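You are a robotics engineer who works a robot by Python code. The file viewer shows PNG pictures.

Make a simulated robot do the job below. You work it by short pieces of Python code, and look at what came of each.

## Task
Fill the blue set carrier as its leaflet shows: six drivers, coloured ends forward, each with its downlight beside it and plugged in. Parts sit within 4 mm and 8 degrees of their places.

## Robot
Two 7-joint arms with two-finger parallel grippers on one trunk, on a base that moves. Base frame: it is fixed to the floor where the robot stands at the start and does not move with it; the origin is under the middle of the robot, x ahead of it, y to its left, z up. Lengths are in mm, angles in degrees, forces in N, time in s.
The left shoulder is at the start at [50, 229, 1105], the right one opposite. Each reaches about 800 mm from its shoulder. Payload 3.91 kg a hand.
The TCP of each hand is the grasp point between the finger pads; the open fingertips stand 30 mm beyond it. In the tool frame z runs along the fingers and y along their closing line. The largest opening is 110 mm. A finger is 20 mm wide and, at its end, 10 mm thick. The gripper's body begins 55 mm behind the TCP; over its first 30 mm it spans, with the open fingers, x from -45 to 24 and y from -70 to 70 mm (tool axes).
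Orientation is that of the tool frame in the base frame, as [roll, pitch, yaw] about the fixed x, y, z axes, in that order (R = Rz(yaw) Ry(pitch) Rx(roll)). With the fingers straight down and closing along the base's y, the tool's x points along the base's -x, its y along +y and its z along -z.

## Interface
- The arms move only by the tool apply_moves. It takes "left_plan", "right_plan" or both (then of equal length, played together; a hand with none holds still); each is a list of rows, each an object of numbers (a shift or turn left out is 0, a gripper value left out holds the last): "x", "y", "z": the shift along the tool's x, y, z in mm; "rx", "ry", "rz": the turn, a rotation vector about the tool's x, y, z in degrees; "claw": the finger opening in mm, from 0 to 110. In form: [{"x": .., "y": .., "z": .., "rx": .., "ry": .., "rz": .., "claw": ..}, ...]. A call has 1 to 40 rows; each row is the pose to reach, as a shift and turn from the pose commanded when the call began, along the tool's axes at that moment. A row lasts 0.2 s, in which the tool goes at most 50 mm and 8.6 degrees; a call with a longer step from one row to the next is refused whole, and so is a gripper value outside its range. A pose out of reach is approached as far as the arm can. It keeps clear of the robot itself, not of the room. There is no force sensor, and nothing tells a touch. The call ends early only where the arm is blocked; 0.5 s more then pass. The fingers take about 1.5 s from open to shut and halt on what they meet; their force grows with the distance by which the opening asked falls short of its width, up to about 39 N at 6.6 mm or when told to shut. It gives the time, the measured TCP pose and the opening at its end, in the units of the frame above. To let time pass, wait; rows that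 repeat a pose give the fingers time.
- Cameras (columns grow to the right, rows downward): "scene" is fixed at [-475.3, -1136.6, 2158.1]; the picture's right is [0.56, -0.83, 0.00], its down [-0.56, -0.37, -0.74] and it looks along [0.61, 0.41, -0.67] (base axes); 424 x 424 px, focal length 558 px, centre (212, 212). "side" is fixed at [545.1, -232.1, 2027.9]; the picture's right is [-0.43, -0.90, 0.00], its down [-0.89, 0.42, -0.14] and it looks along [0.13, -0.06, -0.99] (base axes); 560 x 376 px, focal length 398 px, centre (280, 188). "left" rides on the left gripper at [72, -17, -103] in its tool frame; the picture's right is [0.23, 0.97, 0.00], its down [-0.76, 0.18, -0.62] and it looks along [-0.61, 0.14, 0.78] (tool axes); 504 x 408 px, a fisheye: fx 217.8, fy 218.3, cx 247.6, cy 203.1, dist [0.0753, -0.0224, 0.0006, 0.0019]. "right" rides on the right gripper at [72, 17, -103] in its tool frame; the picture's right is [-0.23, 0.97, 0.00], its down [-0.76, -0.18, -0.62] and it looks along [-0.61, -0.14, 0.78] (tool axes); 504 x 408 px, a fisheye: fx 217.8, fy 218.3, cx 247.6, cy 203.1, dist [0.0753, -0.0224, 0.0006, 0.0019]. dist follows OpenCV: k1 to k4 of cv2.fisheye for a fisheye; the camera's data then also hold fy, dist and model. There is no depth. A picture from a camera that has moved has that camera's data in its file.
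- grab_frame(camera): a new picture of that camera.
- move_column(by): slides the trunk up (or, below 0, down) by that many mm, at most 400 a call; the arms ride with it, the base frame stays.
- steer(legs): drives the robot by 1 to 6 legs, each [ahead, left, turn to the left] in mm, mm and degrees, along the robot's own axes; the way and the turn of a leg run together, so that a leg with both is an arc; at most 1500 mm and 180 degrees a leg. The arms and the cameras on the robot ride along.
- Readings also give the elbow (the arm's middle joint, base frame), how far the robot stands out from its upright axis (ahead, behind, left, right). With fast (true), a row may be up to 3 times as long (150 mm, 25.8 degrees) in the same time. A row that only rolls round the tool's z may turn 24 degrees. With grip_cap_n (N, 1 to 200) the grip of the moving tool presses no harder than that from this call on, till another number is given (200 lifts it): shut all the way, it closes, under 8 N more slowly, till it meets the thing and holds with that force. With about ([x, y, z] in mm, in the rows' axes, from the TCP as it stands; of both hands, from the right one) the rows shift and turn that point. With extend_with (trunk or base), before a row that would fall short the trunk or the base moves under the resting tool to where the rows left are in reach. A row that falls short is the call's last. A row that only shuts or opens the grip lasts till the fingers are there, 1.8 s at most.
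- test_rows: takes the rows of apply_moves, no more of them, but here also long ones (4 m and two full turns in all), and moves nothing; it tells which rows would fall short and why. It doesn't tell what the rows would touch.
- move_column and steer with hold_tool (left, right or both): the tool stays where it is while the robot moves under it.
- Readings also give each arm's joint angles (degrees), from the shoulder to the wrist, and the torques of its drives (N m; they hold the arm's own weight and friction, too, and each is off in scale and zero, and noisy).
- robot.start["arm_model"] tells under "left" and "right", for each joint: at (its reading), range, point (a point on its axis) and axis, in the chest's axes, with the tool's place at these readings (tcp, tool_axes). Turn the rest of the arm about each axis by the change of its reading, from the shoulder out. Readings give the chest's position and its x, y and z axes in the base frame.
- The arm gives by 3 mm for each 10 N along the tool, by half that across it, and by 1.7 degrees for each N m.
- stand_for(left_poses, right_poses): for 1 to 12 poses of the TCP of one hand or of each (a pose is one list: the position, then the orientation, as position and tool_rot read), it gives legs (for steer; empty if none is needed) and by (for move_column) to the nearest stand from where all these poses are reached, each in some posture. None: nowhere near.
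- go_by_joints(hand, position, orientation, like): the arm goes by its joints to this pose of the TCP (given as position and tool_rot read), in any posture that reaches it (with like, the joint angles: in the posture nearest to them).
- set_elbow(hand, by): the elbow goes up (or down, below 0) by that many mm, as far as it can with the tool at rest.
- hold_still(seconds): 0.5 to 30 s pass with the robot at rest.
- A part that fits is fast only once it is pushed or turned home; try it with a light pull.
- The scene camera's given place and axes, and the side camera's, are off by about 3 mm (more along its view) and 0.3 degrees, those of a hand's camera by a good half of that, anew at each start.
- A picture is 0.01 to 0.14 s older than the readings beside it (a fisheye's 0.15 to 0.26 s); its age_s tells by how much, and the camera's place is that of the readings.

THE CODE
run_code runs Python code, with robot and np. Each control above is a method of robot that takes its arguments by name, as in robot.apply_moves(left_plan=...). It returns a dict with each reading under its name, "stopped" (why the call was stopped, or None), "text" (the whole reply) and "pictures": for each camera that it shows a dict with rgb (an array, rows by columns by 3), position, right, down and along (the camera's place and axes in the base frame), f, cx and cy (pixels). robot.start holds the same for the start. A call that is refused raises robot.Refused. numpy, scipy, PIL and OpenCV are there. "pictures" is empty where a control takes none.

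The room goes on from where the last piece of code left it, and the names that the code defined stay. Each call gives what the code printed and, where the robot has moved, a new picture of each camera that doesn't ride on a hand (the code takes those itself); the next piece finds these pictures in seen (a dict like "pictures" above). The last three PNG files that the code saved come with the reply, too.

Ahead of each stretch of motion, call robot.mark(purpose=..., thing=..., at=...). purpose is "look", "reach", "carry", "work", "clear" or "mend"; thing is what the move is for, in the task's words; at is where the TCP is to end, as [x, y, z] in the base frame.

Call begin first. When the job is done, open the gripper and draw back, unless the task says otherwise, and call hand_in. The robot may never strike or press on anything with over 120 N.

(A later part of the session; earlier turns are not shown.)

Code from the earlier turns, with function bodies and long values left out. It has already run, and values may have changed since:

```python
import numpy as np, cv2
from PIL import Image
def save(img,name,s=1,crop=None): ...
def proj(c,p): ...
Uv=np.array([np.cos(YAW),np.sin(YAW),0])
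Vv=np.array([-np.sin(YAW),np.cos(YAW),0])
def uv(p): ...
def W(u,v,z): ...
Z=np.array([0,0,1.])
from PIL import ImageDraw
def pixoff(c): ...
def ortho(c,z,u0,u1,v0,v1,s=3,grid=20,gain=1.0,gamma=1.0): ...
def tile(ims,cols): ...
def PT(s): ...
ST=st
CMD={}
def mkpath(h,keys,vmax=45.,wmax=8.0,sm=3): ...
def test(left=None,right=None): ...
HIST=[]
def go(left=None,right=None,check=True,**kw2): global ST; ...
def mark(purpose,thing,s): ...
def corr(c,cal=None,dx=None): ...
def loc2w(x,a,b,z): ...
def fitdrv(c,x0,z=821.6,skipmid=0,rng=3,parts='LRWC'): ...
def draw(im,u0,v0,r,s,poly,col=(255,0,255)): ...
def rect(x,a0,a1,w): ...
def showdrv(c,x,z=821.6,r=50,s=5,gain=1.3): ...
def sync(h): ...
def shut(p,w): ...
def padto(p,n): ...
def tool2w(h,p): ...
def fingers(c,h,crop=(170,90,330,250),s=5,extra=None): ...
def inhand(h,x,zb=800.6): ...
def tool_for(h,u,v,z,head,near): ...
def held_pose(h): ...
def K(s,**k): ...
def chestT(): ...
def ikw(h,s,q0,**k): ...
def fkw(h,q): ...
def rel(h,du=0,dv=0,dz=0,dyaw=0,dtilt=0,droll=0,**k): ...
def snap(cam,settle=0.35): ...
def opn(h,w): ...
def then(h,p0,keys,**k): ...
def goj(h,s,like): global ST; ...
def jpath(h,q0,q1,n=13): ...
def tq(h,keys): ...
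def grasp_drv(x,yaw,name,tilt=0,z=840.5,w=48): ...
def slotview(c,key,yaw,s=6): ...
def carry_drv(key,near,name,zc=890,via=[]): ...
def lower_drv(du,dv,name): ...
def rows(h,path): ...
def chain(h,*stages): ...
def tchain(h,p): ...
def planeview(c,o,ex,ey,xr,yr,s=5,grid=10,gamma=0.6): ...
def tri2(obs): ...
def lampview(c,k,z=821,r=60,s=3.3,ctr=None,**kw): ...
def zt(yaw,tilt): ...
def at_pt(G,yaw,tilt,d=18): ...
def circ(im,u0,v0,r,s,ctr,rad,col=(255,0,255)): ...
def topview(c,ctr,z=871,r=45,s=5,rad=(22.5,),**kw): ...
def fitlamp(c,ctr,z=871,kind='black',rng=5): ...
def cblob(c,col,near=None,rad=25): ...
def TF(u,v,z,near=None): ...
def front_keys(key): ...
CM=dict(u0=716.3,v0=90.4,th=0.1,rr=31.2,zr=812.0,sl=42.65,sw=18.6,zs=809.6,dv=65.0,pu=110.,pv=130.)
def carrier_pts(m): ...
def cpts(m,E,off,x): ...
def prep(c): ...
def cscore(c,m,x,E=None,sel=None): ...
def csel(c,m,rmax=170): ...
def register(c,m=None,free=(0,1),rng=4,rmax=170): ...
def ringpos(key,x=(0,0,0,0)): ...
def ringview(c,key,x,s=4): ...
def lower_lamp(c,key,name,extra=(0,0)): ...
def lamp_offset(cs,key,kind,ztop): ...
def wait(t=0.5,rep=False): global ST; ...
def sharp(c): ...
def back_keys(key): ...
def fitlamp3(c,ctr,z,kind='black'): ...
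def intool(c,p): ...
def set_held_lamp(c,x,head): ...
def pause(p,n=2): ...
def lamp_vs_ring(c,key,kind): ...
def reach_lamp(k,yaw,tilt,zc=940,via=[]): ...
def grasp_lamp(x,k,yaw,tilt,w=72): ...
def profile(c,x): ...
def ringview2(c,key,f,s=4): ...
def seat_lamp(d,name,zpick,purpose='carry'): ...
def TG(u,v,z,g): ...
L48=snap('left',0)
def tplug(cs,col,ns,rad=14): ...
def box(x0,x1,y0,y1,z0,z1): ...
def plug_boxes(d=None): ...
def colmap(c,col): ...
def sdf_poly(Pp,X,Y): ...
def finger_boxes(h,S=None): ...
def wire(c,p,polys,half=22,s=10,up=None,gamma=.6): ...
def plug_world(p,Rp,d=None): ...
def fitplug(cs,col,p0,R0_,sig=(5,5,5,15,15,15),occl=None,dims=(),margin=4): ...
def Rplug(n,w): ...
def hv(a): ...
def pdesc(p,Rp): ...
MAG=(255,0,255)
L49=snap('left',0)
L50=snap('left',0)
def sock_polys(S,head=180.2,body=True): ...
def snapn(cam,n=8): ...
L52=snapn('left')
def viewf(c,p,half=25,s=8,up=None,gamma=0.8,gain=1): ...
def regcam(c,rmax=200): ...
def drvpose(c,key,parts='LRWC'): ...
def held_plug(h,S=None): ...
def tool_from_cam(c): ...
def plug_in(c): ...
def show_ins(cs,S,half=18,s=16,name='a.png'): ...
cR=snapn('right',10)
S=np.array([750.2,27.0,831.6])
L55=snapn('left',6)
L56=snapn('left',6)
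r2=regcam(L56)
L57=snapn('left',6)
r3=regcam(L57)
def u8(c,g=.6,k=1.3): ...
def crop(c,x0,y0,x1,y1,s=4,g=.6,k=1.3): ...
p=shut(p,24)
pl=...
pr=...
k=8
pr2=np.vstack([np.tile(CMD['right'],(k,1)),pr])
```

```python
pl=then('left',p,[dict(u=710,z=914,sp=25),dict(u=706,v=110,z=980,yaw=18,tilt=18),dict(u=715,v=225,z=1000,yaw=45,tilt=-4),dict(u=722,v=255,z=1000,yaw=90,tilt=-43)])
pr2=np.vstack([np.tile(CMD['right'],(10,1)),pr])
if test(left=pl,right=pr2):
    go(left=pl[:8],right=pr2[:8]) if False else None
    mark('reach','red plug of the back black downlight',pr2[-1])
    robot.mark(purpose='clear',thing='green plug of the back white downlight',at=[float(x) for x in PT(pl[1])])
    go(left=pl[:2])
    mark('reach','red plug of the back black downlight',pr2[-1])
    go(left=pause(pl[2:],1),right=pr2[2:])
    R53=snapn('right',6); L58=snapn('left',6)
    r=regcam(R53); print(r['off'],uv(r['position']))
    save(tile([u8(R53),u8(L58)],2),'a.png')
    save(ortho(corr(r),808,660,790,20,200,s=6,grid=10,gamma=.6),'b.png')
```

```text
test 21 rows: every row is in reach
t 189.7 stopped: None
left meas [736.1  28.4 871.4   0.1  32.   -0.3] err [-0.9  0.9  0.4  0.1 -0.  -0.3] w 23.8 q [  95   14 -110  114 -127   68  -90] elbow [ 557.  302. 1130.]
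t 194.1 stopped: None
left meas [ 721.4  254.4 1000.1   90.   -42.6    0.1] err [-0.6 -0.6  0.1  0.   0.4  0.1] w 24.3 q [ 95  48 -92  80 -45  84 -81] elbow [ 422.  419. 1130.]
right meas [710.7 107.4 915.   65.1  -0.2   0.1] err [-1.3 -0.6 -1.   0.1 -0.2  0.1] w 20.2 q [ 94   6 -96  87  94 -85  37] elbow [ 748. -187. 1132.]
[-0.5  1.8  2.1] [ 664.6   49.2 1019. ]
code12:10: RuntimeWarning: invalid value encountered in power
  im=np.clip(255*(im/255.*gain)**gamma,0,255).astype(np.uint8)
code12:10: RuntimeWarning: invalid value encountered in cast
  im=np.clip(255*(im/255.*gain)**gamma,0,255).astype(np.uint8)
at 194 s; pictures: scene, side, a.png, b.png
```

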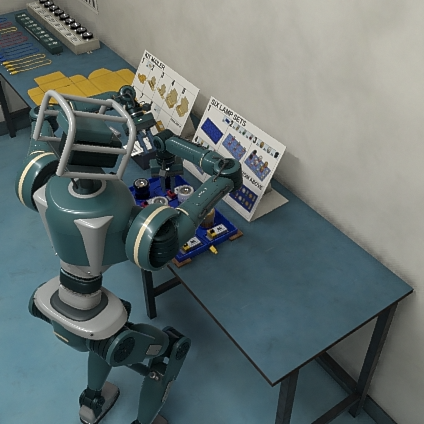

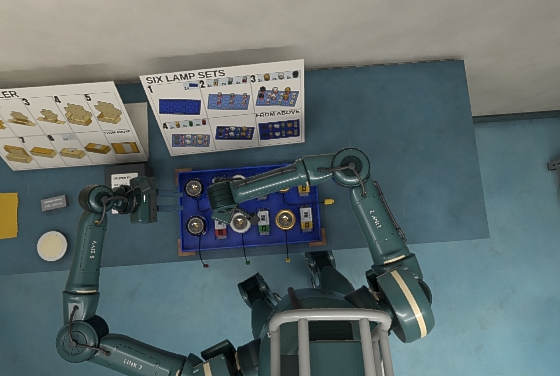

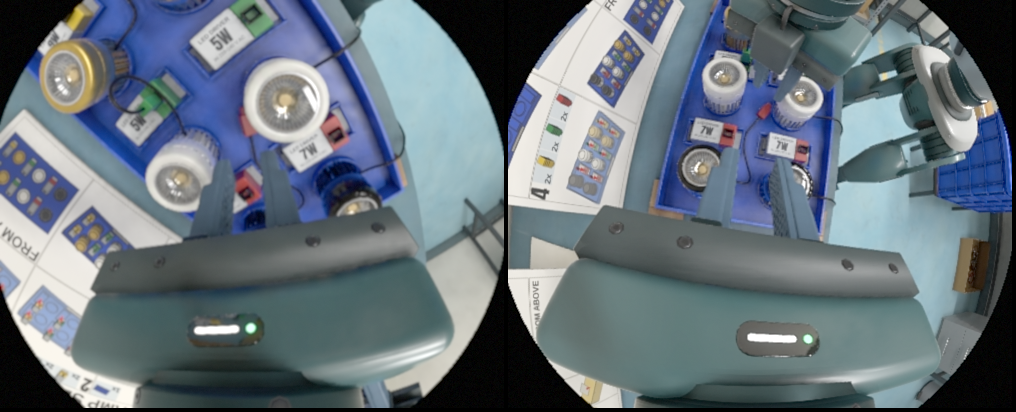

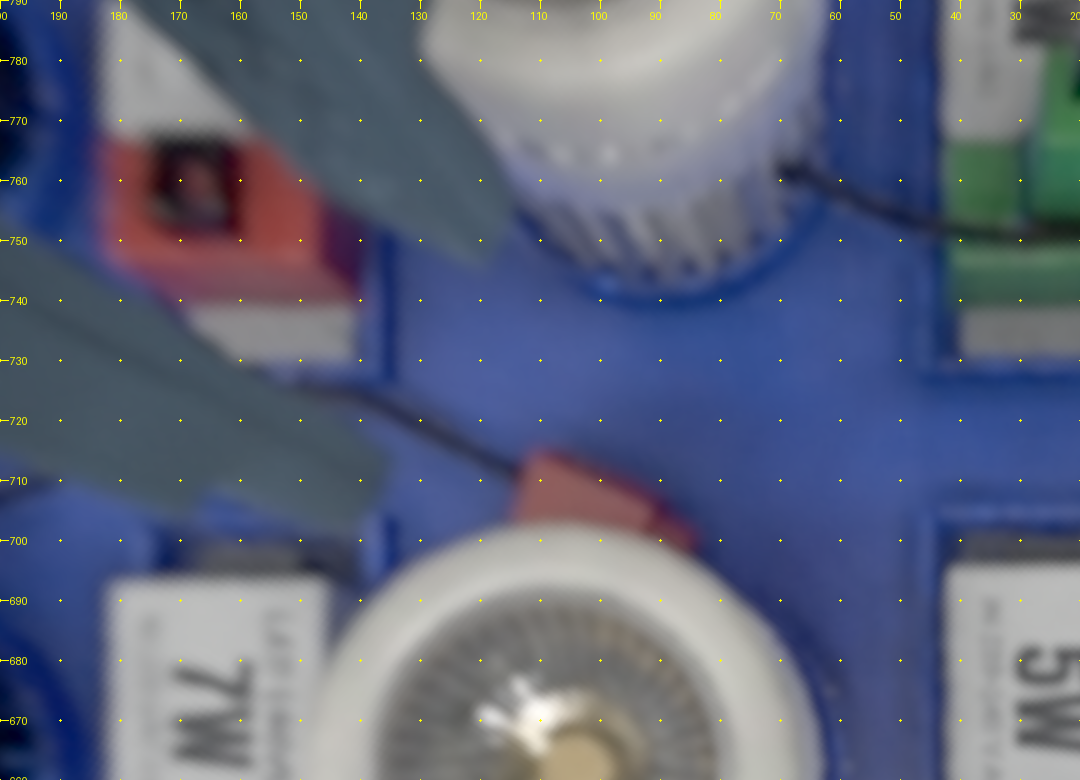

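```python
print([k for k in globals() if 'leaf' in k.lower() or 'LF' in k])
def ortho(c,z,u0,u1,v0,v1,s=3,grid=20,gain=1.0,gamma=1.0):
    us=u1-(np.arange(int((u1-u0)*s))+.5)/s; vs=v1-(np.arange(int((v1-v0)*s))+.5)/s
    Pn=us[:,None,None]*Uv+vs[None,:,None]*Vv+Z*z
    px=(proj(c,Pn)+pixoff(c)).astype(np.float32)
    im=cv2.remap(c['rgb'].astype(np.float32),px[...,0],px[...,1],cv2.INTER_CUBIC).clip(0,None)
    im=np.clip(255*(im/255.*gain)**gamma,0,255).astype(np.uint8)
    if grid:
        I=Image.fromarray(im); d=ImageDraw.Draw(I)
        for u in range(int(np.ceil(u0/grid))*grid,int(u1)+1,grid):
            y=(u1-u)*s; d.line([(0,y),(8,y)],fill=(255,255,0)); d.text((10,y-5),str(u),fill=(255,255,0))
            for v in range(int(np.ceil(v0/grid))*grid,int(v1)+1,grid):
                x=(v1-v)*s; d.point([(x,y),(x+1,y),(x-1,y),(x,y+1),(x,y-1)],fill=(255,255,0))
        for v in range(int(np.ceil(v0/grid))*grid,int(v1)+1,grid):
            x=(v1-v)*s; d.line([(x,0),(x,8)],fill=(255,255,0)); d.text((x-10,10),str(v),fill=(255,255,0))
        im=np.array(I)
    return im
ey=(0.58*Uv+Z)/np.hypot(.58,1)
a=planeview(cR,W(900,0,800),-Vv,ey,(-300,125),(0,300),s=3,grid=0,gamma=.7)
b=planeview(L58,W(900,0,800),-Vv,ey,(-300,125),(0,300),s=3,grid=0,gamma=.9)
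save(a,'a.png'); save(b,'b.png')
import os; print(os.getcwd(), sorted(os.listdir('.'))[:60])
```

```text
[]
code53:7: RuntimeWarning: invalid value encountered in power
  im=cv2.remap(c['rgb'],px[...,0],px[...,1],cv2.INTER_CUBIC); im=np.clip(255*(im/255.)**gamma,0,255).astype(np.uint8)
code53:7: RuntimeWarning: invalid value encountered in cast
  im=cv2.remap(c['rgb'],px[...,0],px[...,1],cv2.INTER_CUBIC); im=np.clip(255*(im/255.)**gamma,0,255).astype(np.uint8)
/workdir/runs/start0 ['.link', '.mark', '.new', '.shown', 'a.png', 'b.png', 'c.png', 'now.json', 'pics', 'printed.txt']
at 194 s; pictures: a.png, b.png
```

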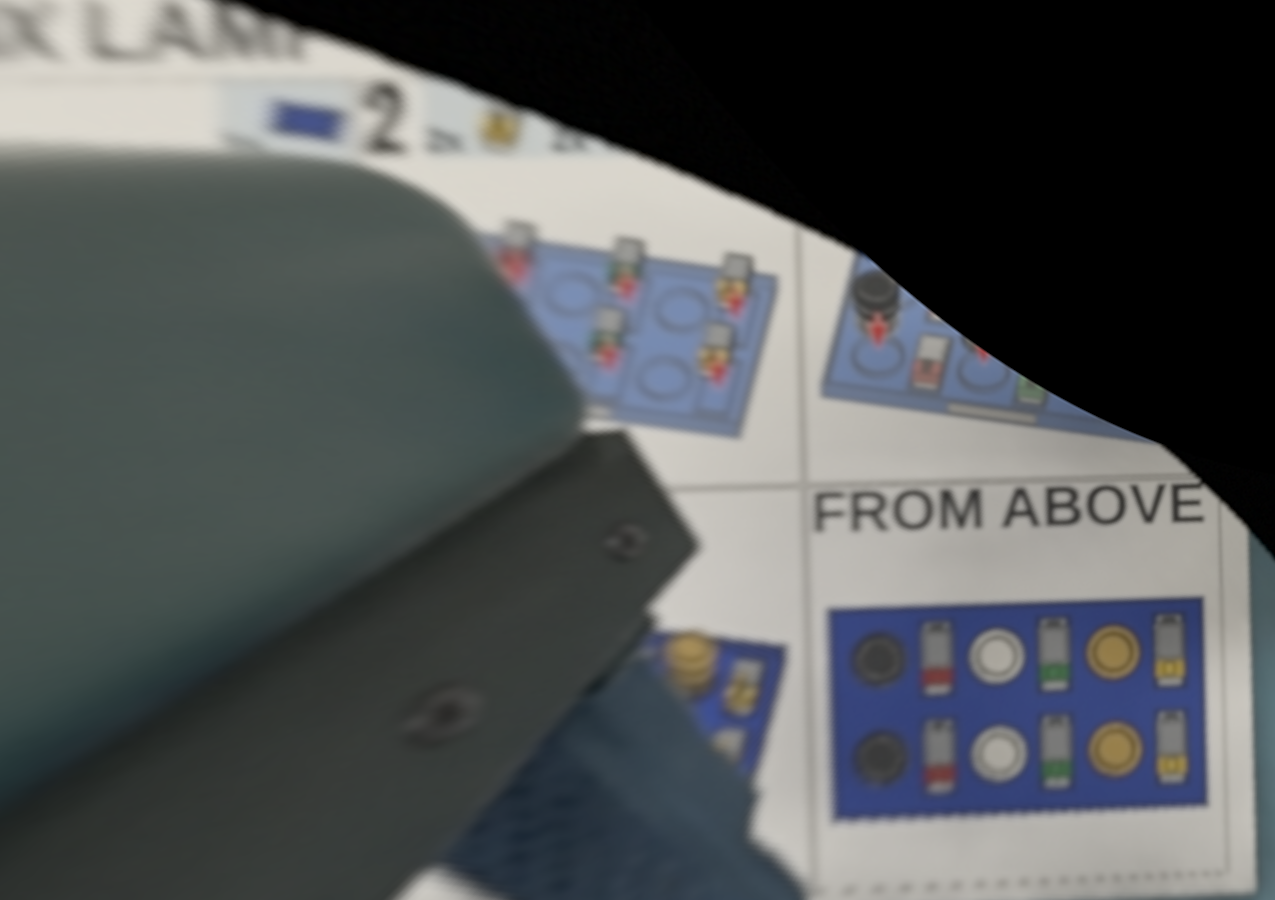

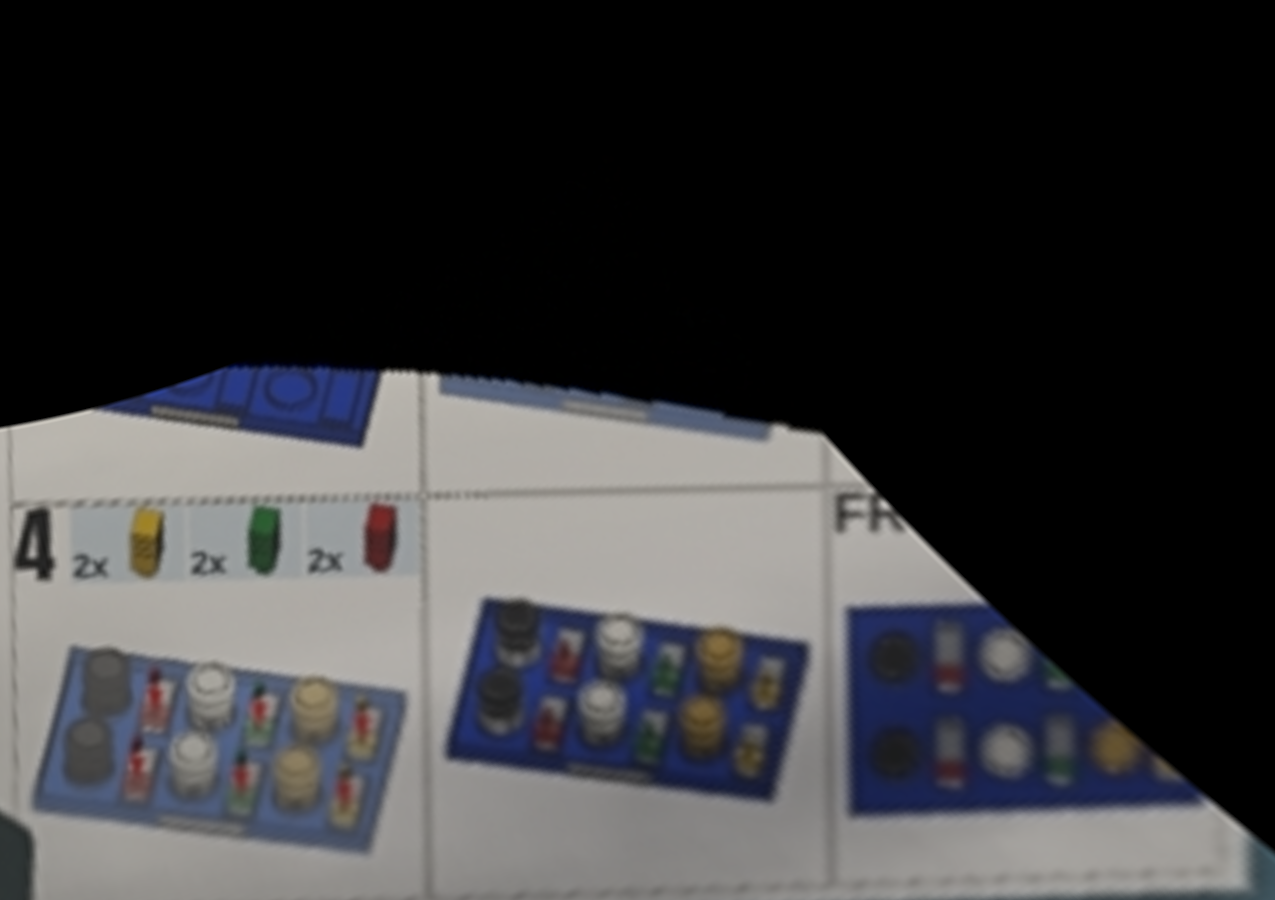

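```python
def unwrap(c,cu,cv,r=24,z0=806,z1=846,a0=90,a1=300,s=6,gamma=.6):
    cc=corr(c); ang=np.radians(np.arange(a0,a1,.4)); zs=z1-(np.arange(int((z1-z0)*s))+.5)/s
    Pn=W(cu,cv,0)+r*(np.cos(ang)[None,:,None]*Uv+np.sin(ang)[None,:,None]*Vv)+zs[:,None,None]*Z
    px=(proj(cc,Pn)+pixoff(cc)).astype(np.float32)
    im=cv2.remap(c['rgb'].astype(np.float32),px[...,0],px[...,1],cv2.INTER_CUBIC).clip(0,None); im=im/max(np.percentile(im.max(2),97),1)
    I=Image.fromarray(np.clip(255*im**gamma,0,255).astype(np.uint8)); d=ImageDraw.Draw(I)
    for a in range(int(np.ceil(a0/30))*30,a1,30): x=(a-a0)/.4; d.line([(x,0),(x,8)],fill=(255,255,0)); d.text((x-8,10),str(a),fill=(255,255,0))
    return np.array(I)
ims=[unwrap(regcam(c),771,90) for c in (L50,L52,L55,R53)]
save(tile(ims,2),'a.png')
save(tile([u8(L49),u8(L50),u8(L52),u8(L48)],2),'b.png')
print(sorted(os.listdir('pics'))[-5:], len(os.listdir('pics')))
```

```text
['481_left.png', '482_scene.json', '482_scene.png', '482_side.json', '482_side.png'] 664
at 194 s; pictures: a.png, b.png
```

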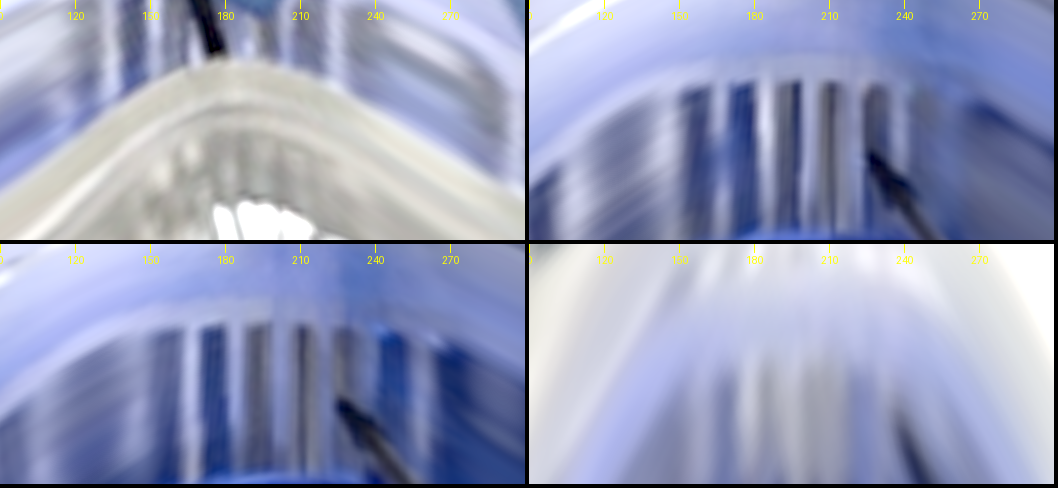

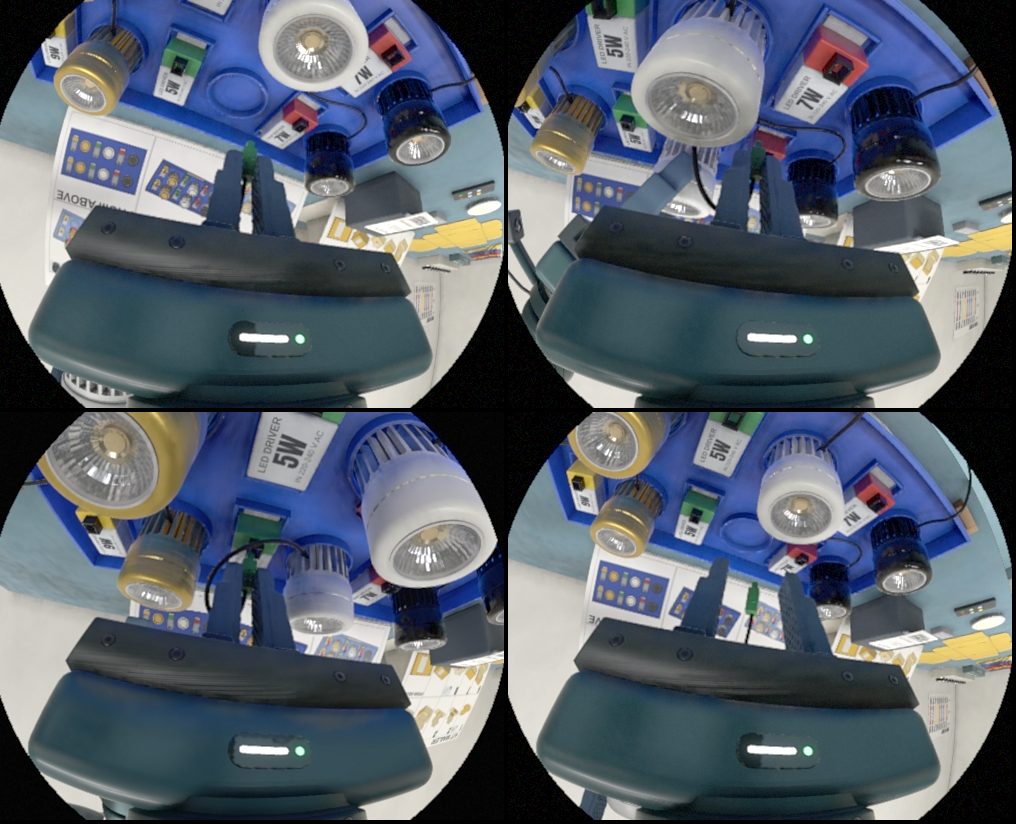

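```python
rR=regcam(R53); rL=regcam(L58,rmax=330); print(rR['off'],rL['off'])
p0=W(702.5,102,806.5); R0_=Rplug(hv(-115),hv(-25))
save(tile([ortho(corr(rL),810,640,800,60,280,s=4,grid=10,gamma=.9),ortho(corr(rR),810,640,800,60,280,s=4,grid=10,gamma=.7)],2),'a.png')
save(tile([wire(c,p0,[(B,MAG) for B in plug_world(p0,R0_)],half=30,s=9,up=Uv) for c in (rL,rR)],2),'b.png')
```

```text
[-0.5  1.8  2.1] [ 0.2  1.3 -0.7]
at 194 s; pictures: a.png, b.png
```

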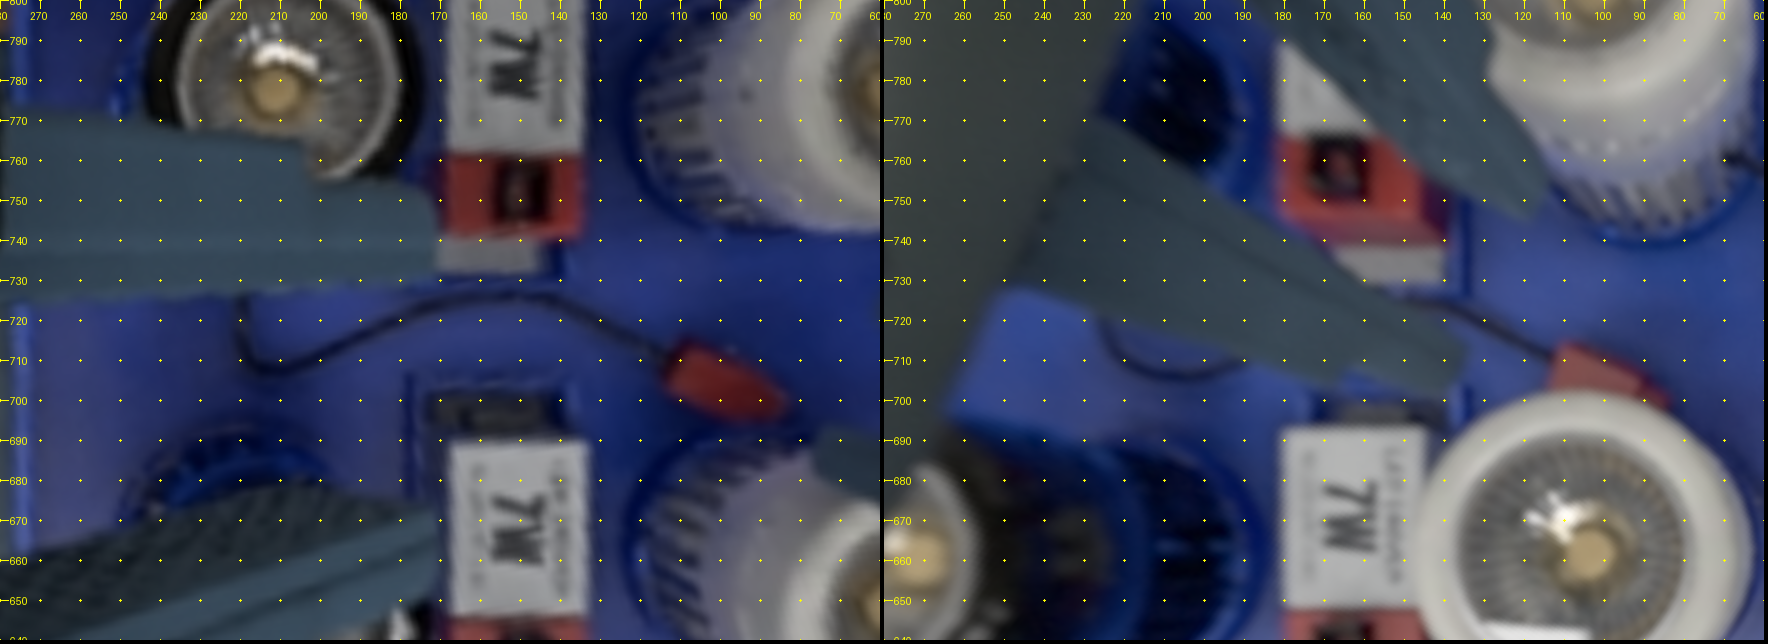

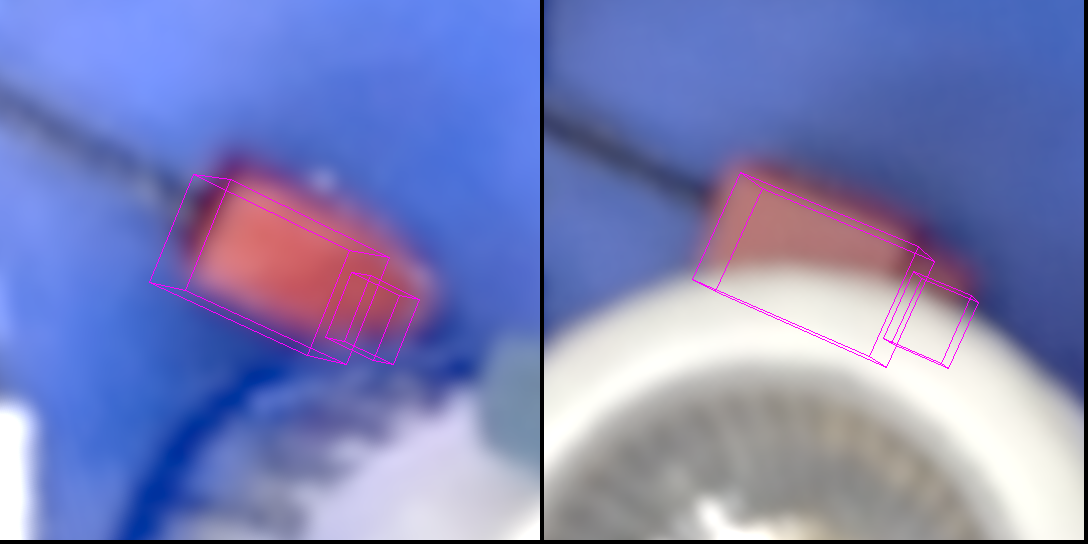

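```python
def planeview(c,o,ex,ey,xr,yr,s=5,grid=10,gamma=0.6):
    cc=corr(c); xs=xr[0]+(np.arange(int((xr[1]-xr[0])*s))+.5)/s; ys=yr[1]-(np.arange(int((yr[1]-yr[0])*s))+.5)/s
    Pn=np.asarray(o,float)+xs[None,:,None]*np.asarray(ex,float)+ys[:,None,None]*np.asarray(ey,float)
    px=(proj(cc,Pn)+pixoff(cc)).astype(np.float32)
    im=cv2.remap(c['rgb'].astype(np.float32),px[...,0],px[...,1],cv2.INTER_CUBIC).clip(0,None); im=np.clip(255*(im/255.)**gamma,0,255).astype(np.uint8)
    I=Image.fromarray(im); d=ImageDraw.Draw(I)
    if grid:
      gx=range(int(np.ceil(xr[0]/grid))*grid,int(xr[1])+1,grid)
      for y in range(int(np.ceil(yr[0]/grid))*grid,int(yr[1])+1,grid):
        Y=(yr[1]-y)*s; d.text((2,Y-5),str(y),fill=(255,255,0))
        for x in gx:
            X=(x-xr[0])*s; d.point([(X,Y),(X+1,Y),(X-1,Y),(X,Y+1),(X,Y-1)],fill=(255,255,0))
      for x in gx: d.text(((x-xr[0])*s-6,2),str(x),fill=(255,255,0))
    return np.array(I)
ims=[]
for c in (R53,L58):
    o,Rt=tool_from_cam(corr(c)); o2,_=tool_from_cam(c)
    ims.append(planeview(c,o2+10*Rt[:,0],Rt[:,1],Rt[:,2],(-45,45),(-55,40),s=8,grid=5,gamma=.7))
save(tile(ims,2),'a.png')
o,Rt=tool_from_cam(rR); print('right tool in carrier frame',uv(o),CMD['right'])
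print(CM)
save(tile([ortho(corr(rR),872,620,700,50,130,s=7,grid=10,gamma=1),ortho(corr(rR),872,730,810,50,130,s=7,grid=10,gamma=1)],2),'b.png')
```

```text
right tool in carrier frame [710.3 107.  915.8] [712. 108. 916.  65.   0.   0.  20.]
{'u0': 716.3, 'v0': 90.4, 'th': 0.2, 'rr': np.float64(30.616065648313032), 'zr': np.float64(811.8317120534998), 'sl': np.float64(42.85428160672751), 'sw': np.float64(19.244025159526053), 'zs': 809.6, 'dv': np.float64(64.36057794491765), 'pu': 110.0, 'pv': 130.0}
at 194 s; pictures: a.png, b.png
```

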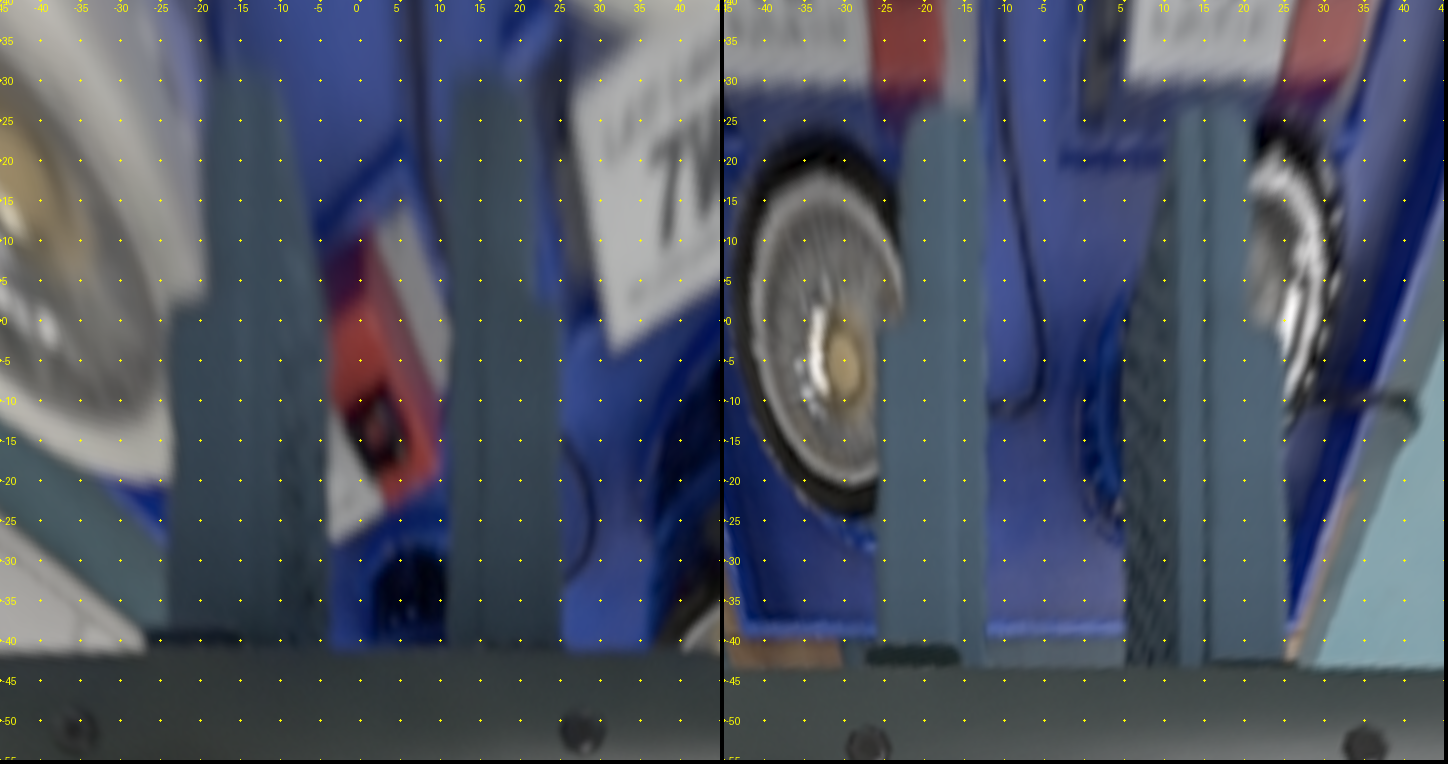

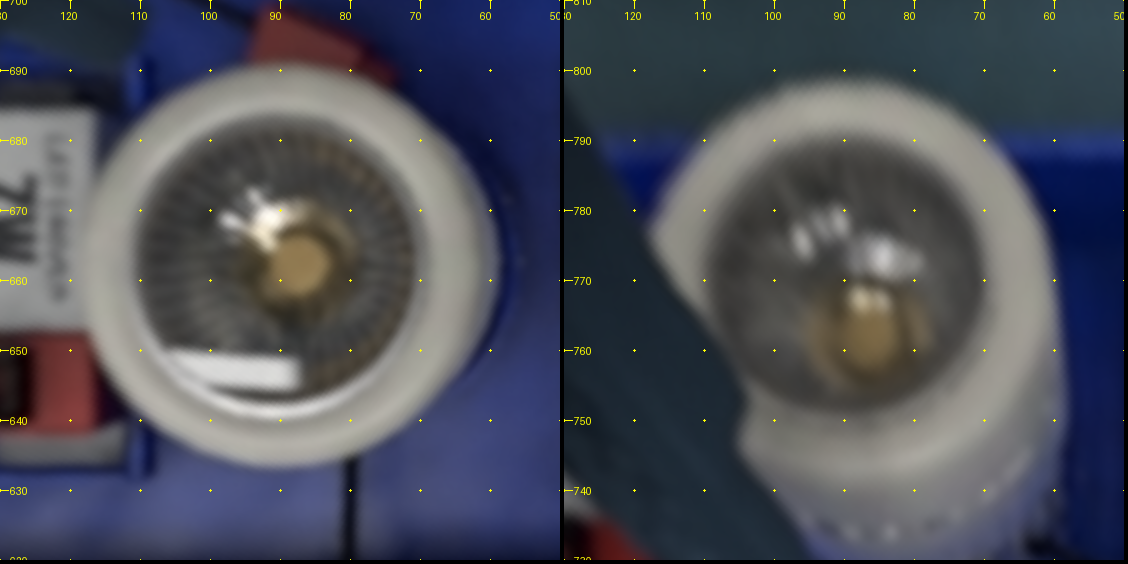

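```python
p=mkpath('right',[dict(u=712.7,v=114.5,z=900,yaw=66,claw=18,sp=15),dict(z=867,sp=15)])
mark('reach','red plug of the back black downlight',p[-1])
go(right=pause(p,1))
R54=snapn('right',6); rR=regcam(R54); print(rR['off']); o,Rt=tool_from_cam(rR); print('tool in carrier frame',uv(o))
p0=W(704.3,101,806.5); R0_=Rplug(hv(-113),hv(-23))
def fboxes(o,Rt,w): return [o+b@Rt.T for sg in(1,-1) for b in (box(-10,10,sg*w/2,sg*(w/2+10),2,30),box(-10,10,sg*w/2,sg*(w/2+14),-55,2))]
CY=(0,255,255)
save(tile([wire(rR,p0,[(B,MAG) for B in plug_world(p0,R0_)]+[(B,CY) for B in fboxes(o,Rt,18)]+[(B,(255,255,0)) for B in fboxes(o-33*Z,Rt,18)[::2]],half=45,s=8,up=Z),cv2.resize(u8(R54)[:260,130:390],(720,720))],2),'a.png')
```

```text
t 195.8 stopped: None
right meas [713.5 114.8 867.6  66.   -0.   -0.2] err [ 0.8  0.3  0.6 -0.  -0.  -0.2] w 18.2 q [ 89   4 -98  84  90 -81  35] elbow [ 751. -180. 1101.]
[-1.7  0.8  1.7]
tool in carrier frame [713.5 113.4 867.7]
at 196 s; pictures: scene, side, a.png
```

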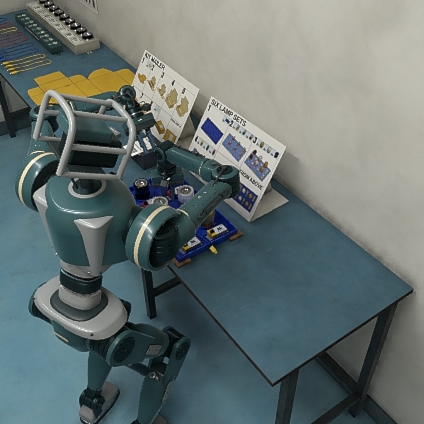

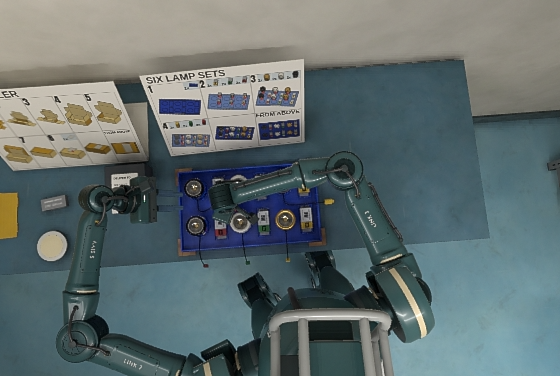

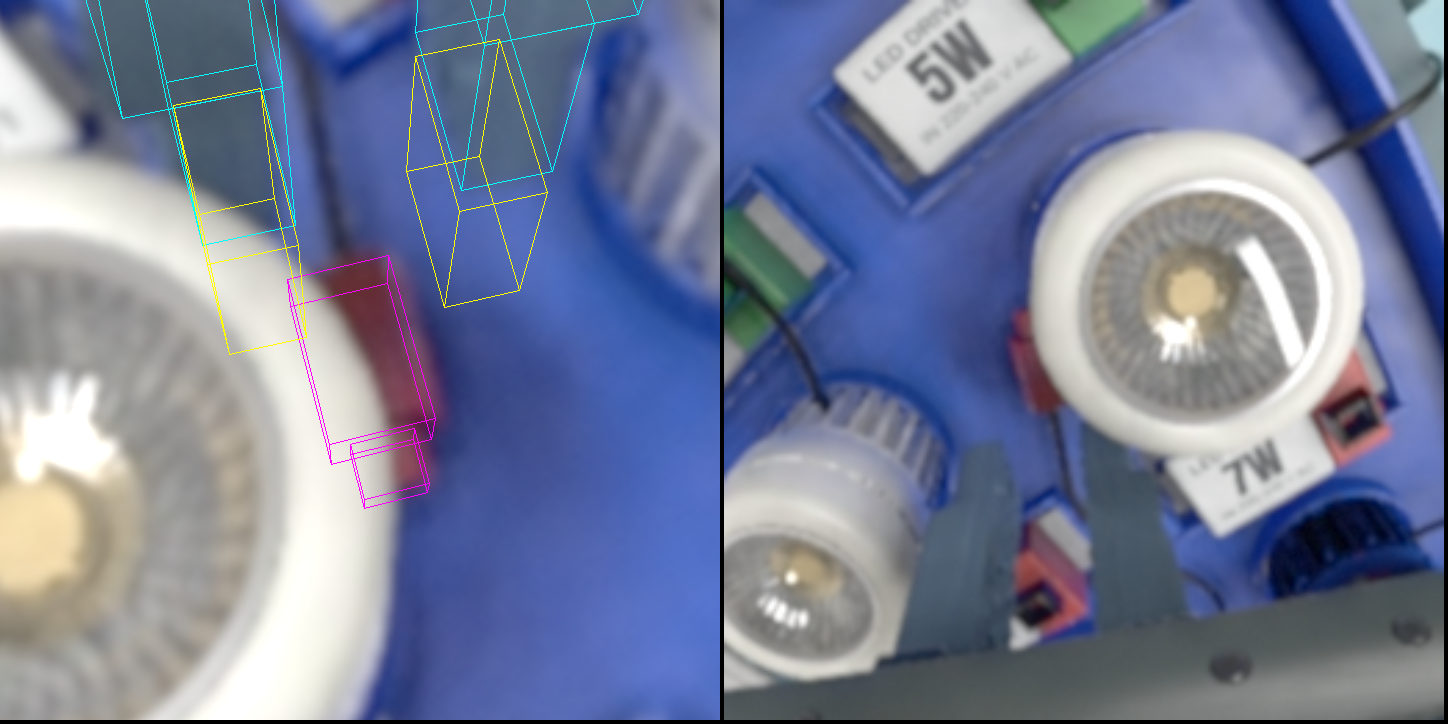

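```python
p=mkpath('right',[dict(u=709.9,v=114.3,z=848,claw=18,sp=12),dict(z=833.3,sp=8)],sm=2)
mark('reach','red plug of the back black downlight',p[-1])
go(right=shut(pause(p,1),0))
R55=snapn('right',6); rR=regcam(R55); print(rR['off']); o,Rt=tool_from_cam(rR); print('tool in carrier frame',uv(o)); print(ST['right_joint torques'])
L59=snapn('left',6)
save(tile([wire(rR,p0,[(B,MAG) for B in plug_world(p0,R0_)]+[(B,CY) for B in fboxes(o,Rt,13)],half=45,s=8,up=Z),cv2.resize(u8(R55)[:260,130:390],(720,720))],2),'a.png')
save(viewf(L59,p0,45,8,Uv),'b.png')
```

```text
t 198.1 stopped: None
right meas [709.  115.2 834.4  66.   -0.   -0.2] err [-0.9  0.9  1.1 -0.  -0.  -0.2] w 11.7 q [  86    4 -100   83   87  -79   35] elbow [ 749. -179. 1082.]
[-0.9  1.3  0.5]
tool in carrier frame [709.3 113.  834.5]
[14.36, -1.78, 6.14, 0.36, 0.25, 0.2, 0.12]
at 198 s; pictures: scene, side, a.png, b.png
```

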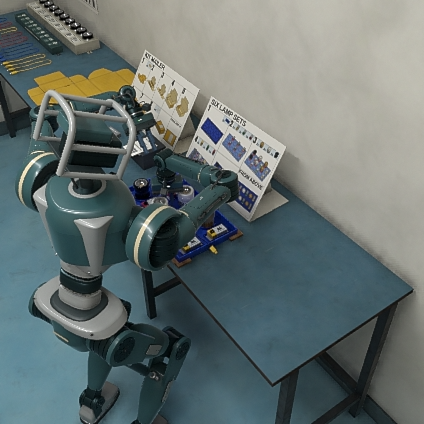

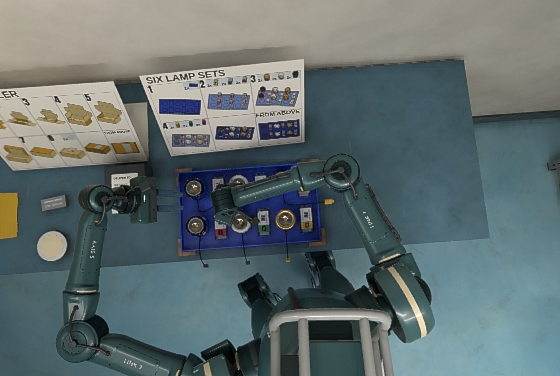

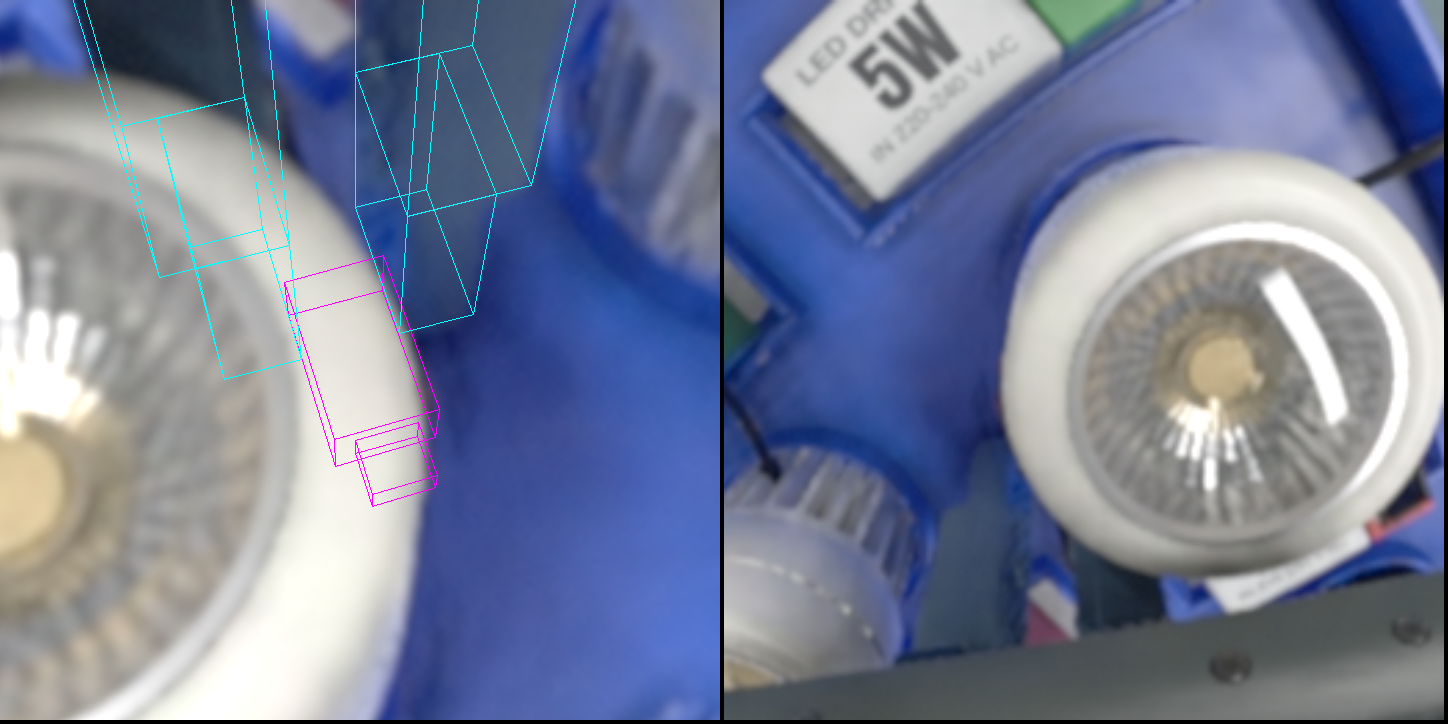

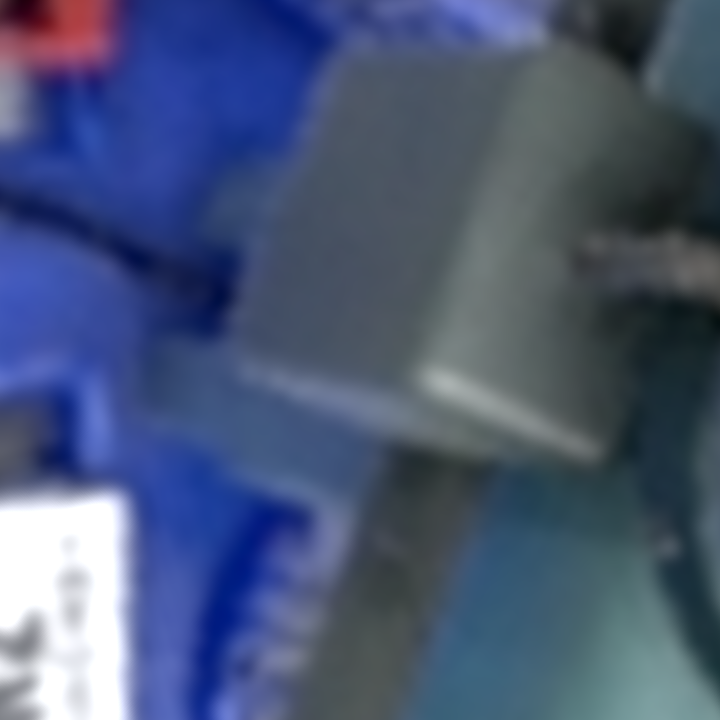

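```python
p=mkpath('right',[dict(u=718,v=120,yaw=90,sp=5)],sm=2)
mark('carry','red plug of the back black downlight',p[-1])
go(right=pause(p,1))
R56=snapn('right',6); rR=regcam(R56); print(rR['off']); o,Rt=tool_from_cam(rR); print('tool in carrier frame',uv(o)); print(ST['right_joint torques'])
p0=o+Rt@np.array([13,0,26.5]); R0_=Rplug(Rt[:,0],Rt[:,1])
save(tile([wire(rR,p0,[(B,MAG) for B in plug_world(p0,R0_)]+[(B,CY) for B in fboxes(o,Rt,12)],half=45,s=8,up=Z),cv2.resize(u8(R56)[:260,130:390],(720,720))],2),'a.png')
save(ortho(corr(rR),872,660,770,40,150,s=7,grid=10,gamma=.8),'b.png')
```

```text
t 199.3 stopped: None
right meas [717.2 122.  835.7  90.2   0.2  -0.2] err [-0.8  2.   2.4  0.2  0.2 -0.2] w 11.7 q [  86    3 -101   80   88  -78    9] elbow [ 742. -174. 1086.]
[ 0.1 -4.3  0.1]
tool in carrier frame [717.2 125.9 837.2]
[14.35, -0.74, 6.18, -0.34, -0.02, -0.1, 0.01]
at 199 s; pictures: scene, side, a.png, b.png
```

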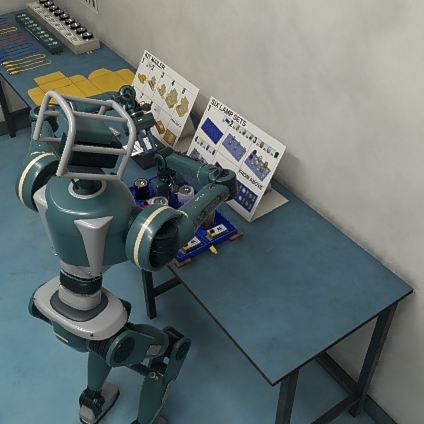

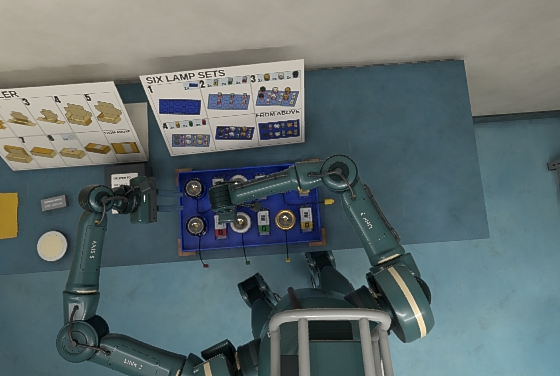

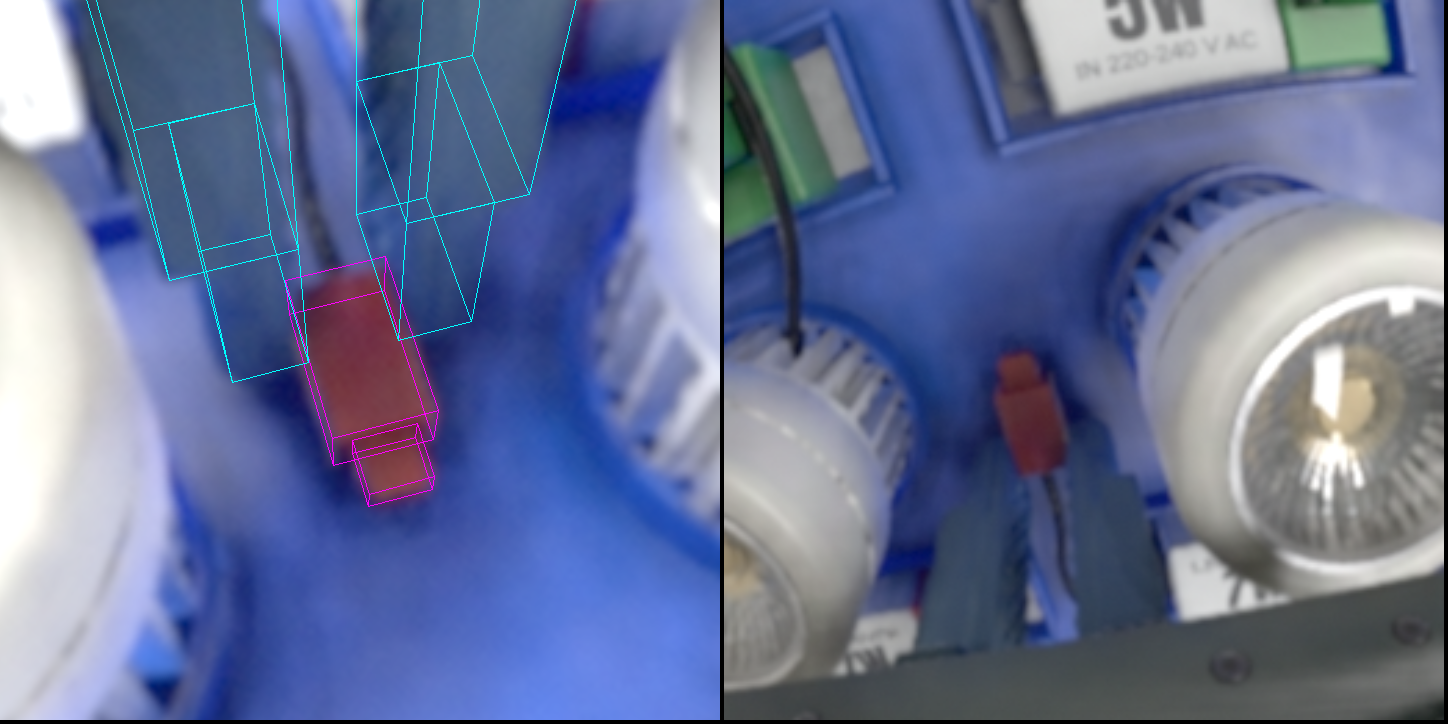

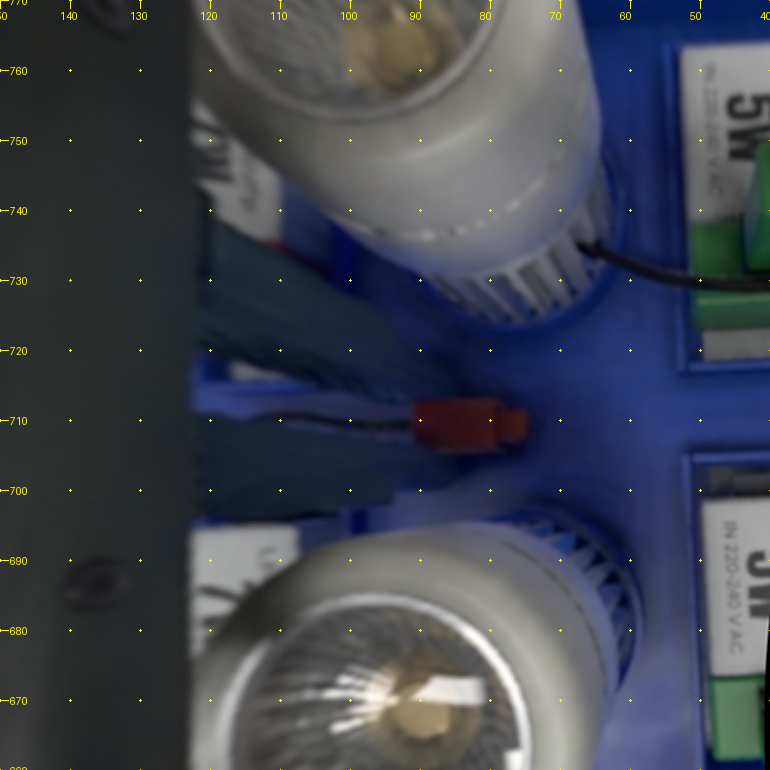

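```python
p=mkpath('right',[rel('right',dz=-1,n=1)],sm=1)
p=shut(p,17)
p=then('right',p,[dict(u=719,v=94.5,sp=10)],sm=2)
mark('reach','red plug of the back black downlight',p[-1])
go(right=pause(p,1))
R57=snapn('right',6); rR=regcam(R57); print(rR['off']); o,Rt=tool_from_cam(rR); print('tool in carrier frame',uv(o)); print(ST['right_joint torques'])
p0=o+Rt@np.array([-12,0,26.5]); R0_=Rplug(Rt[:,0],Rt[:,1])
save(tile([wire(rR,p0,[(B,MAG) for B in plug_world(p0,R0_)]+[(B,CY) for B in fboxes(o,Rt,17)],half=45,s=8,up=Z),cv2.resize(u8(R57)[:260,130:390],(720,720))],2),'a.png')
```

```text
t 201.0 stopped: None
right meas [717.8  95.9 833.6  90.2   0.3   0. ] err [-1.2  1.4  1.3  0.2  0.3  0. ] w 16.8 q [  87    7 -101   87   87  -78   11] elbow [ 756. -197. 1087.]
[-1.1 -1.   2.5]
tool in carrier frame [718.   96.3 833.6]
[13.34, 0.6, 4.71, 0.33, 0.12, -0.37, 0.08]
at 201 s; pictures: scene, side, a.png
```

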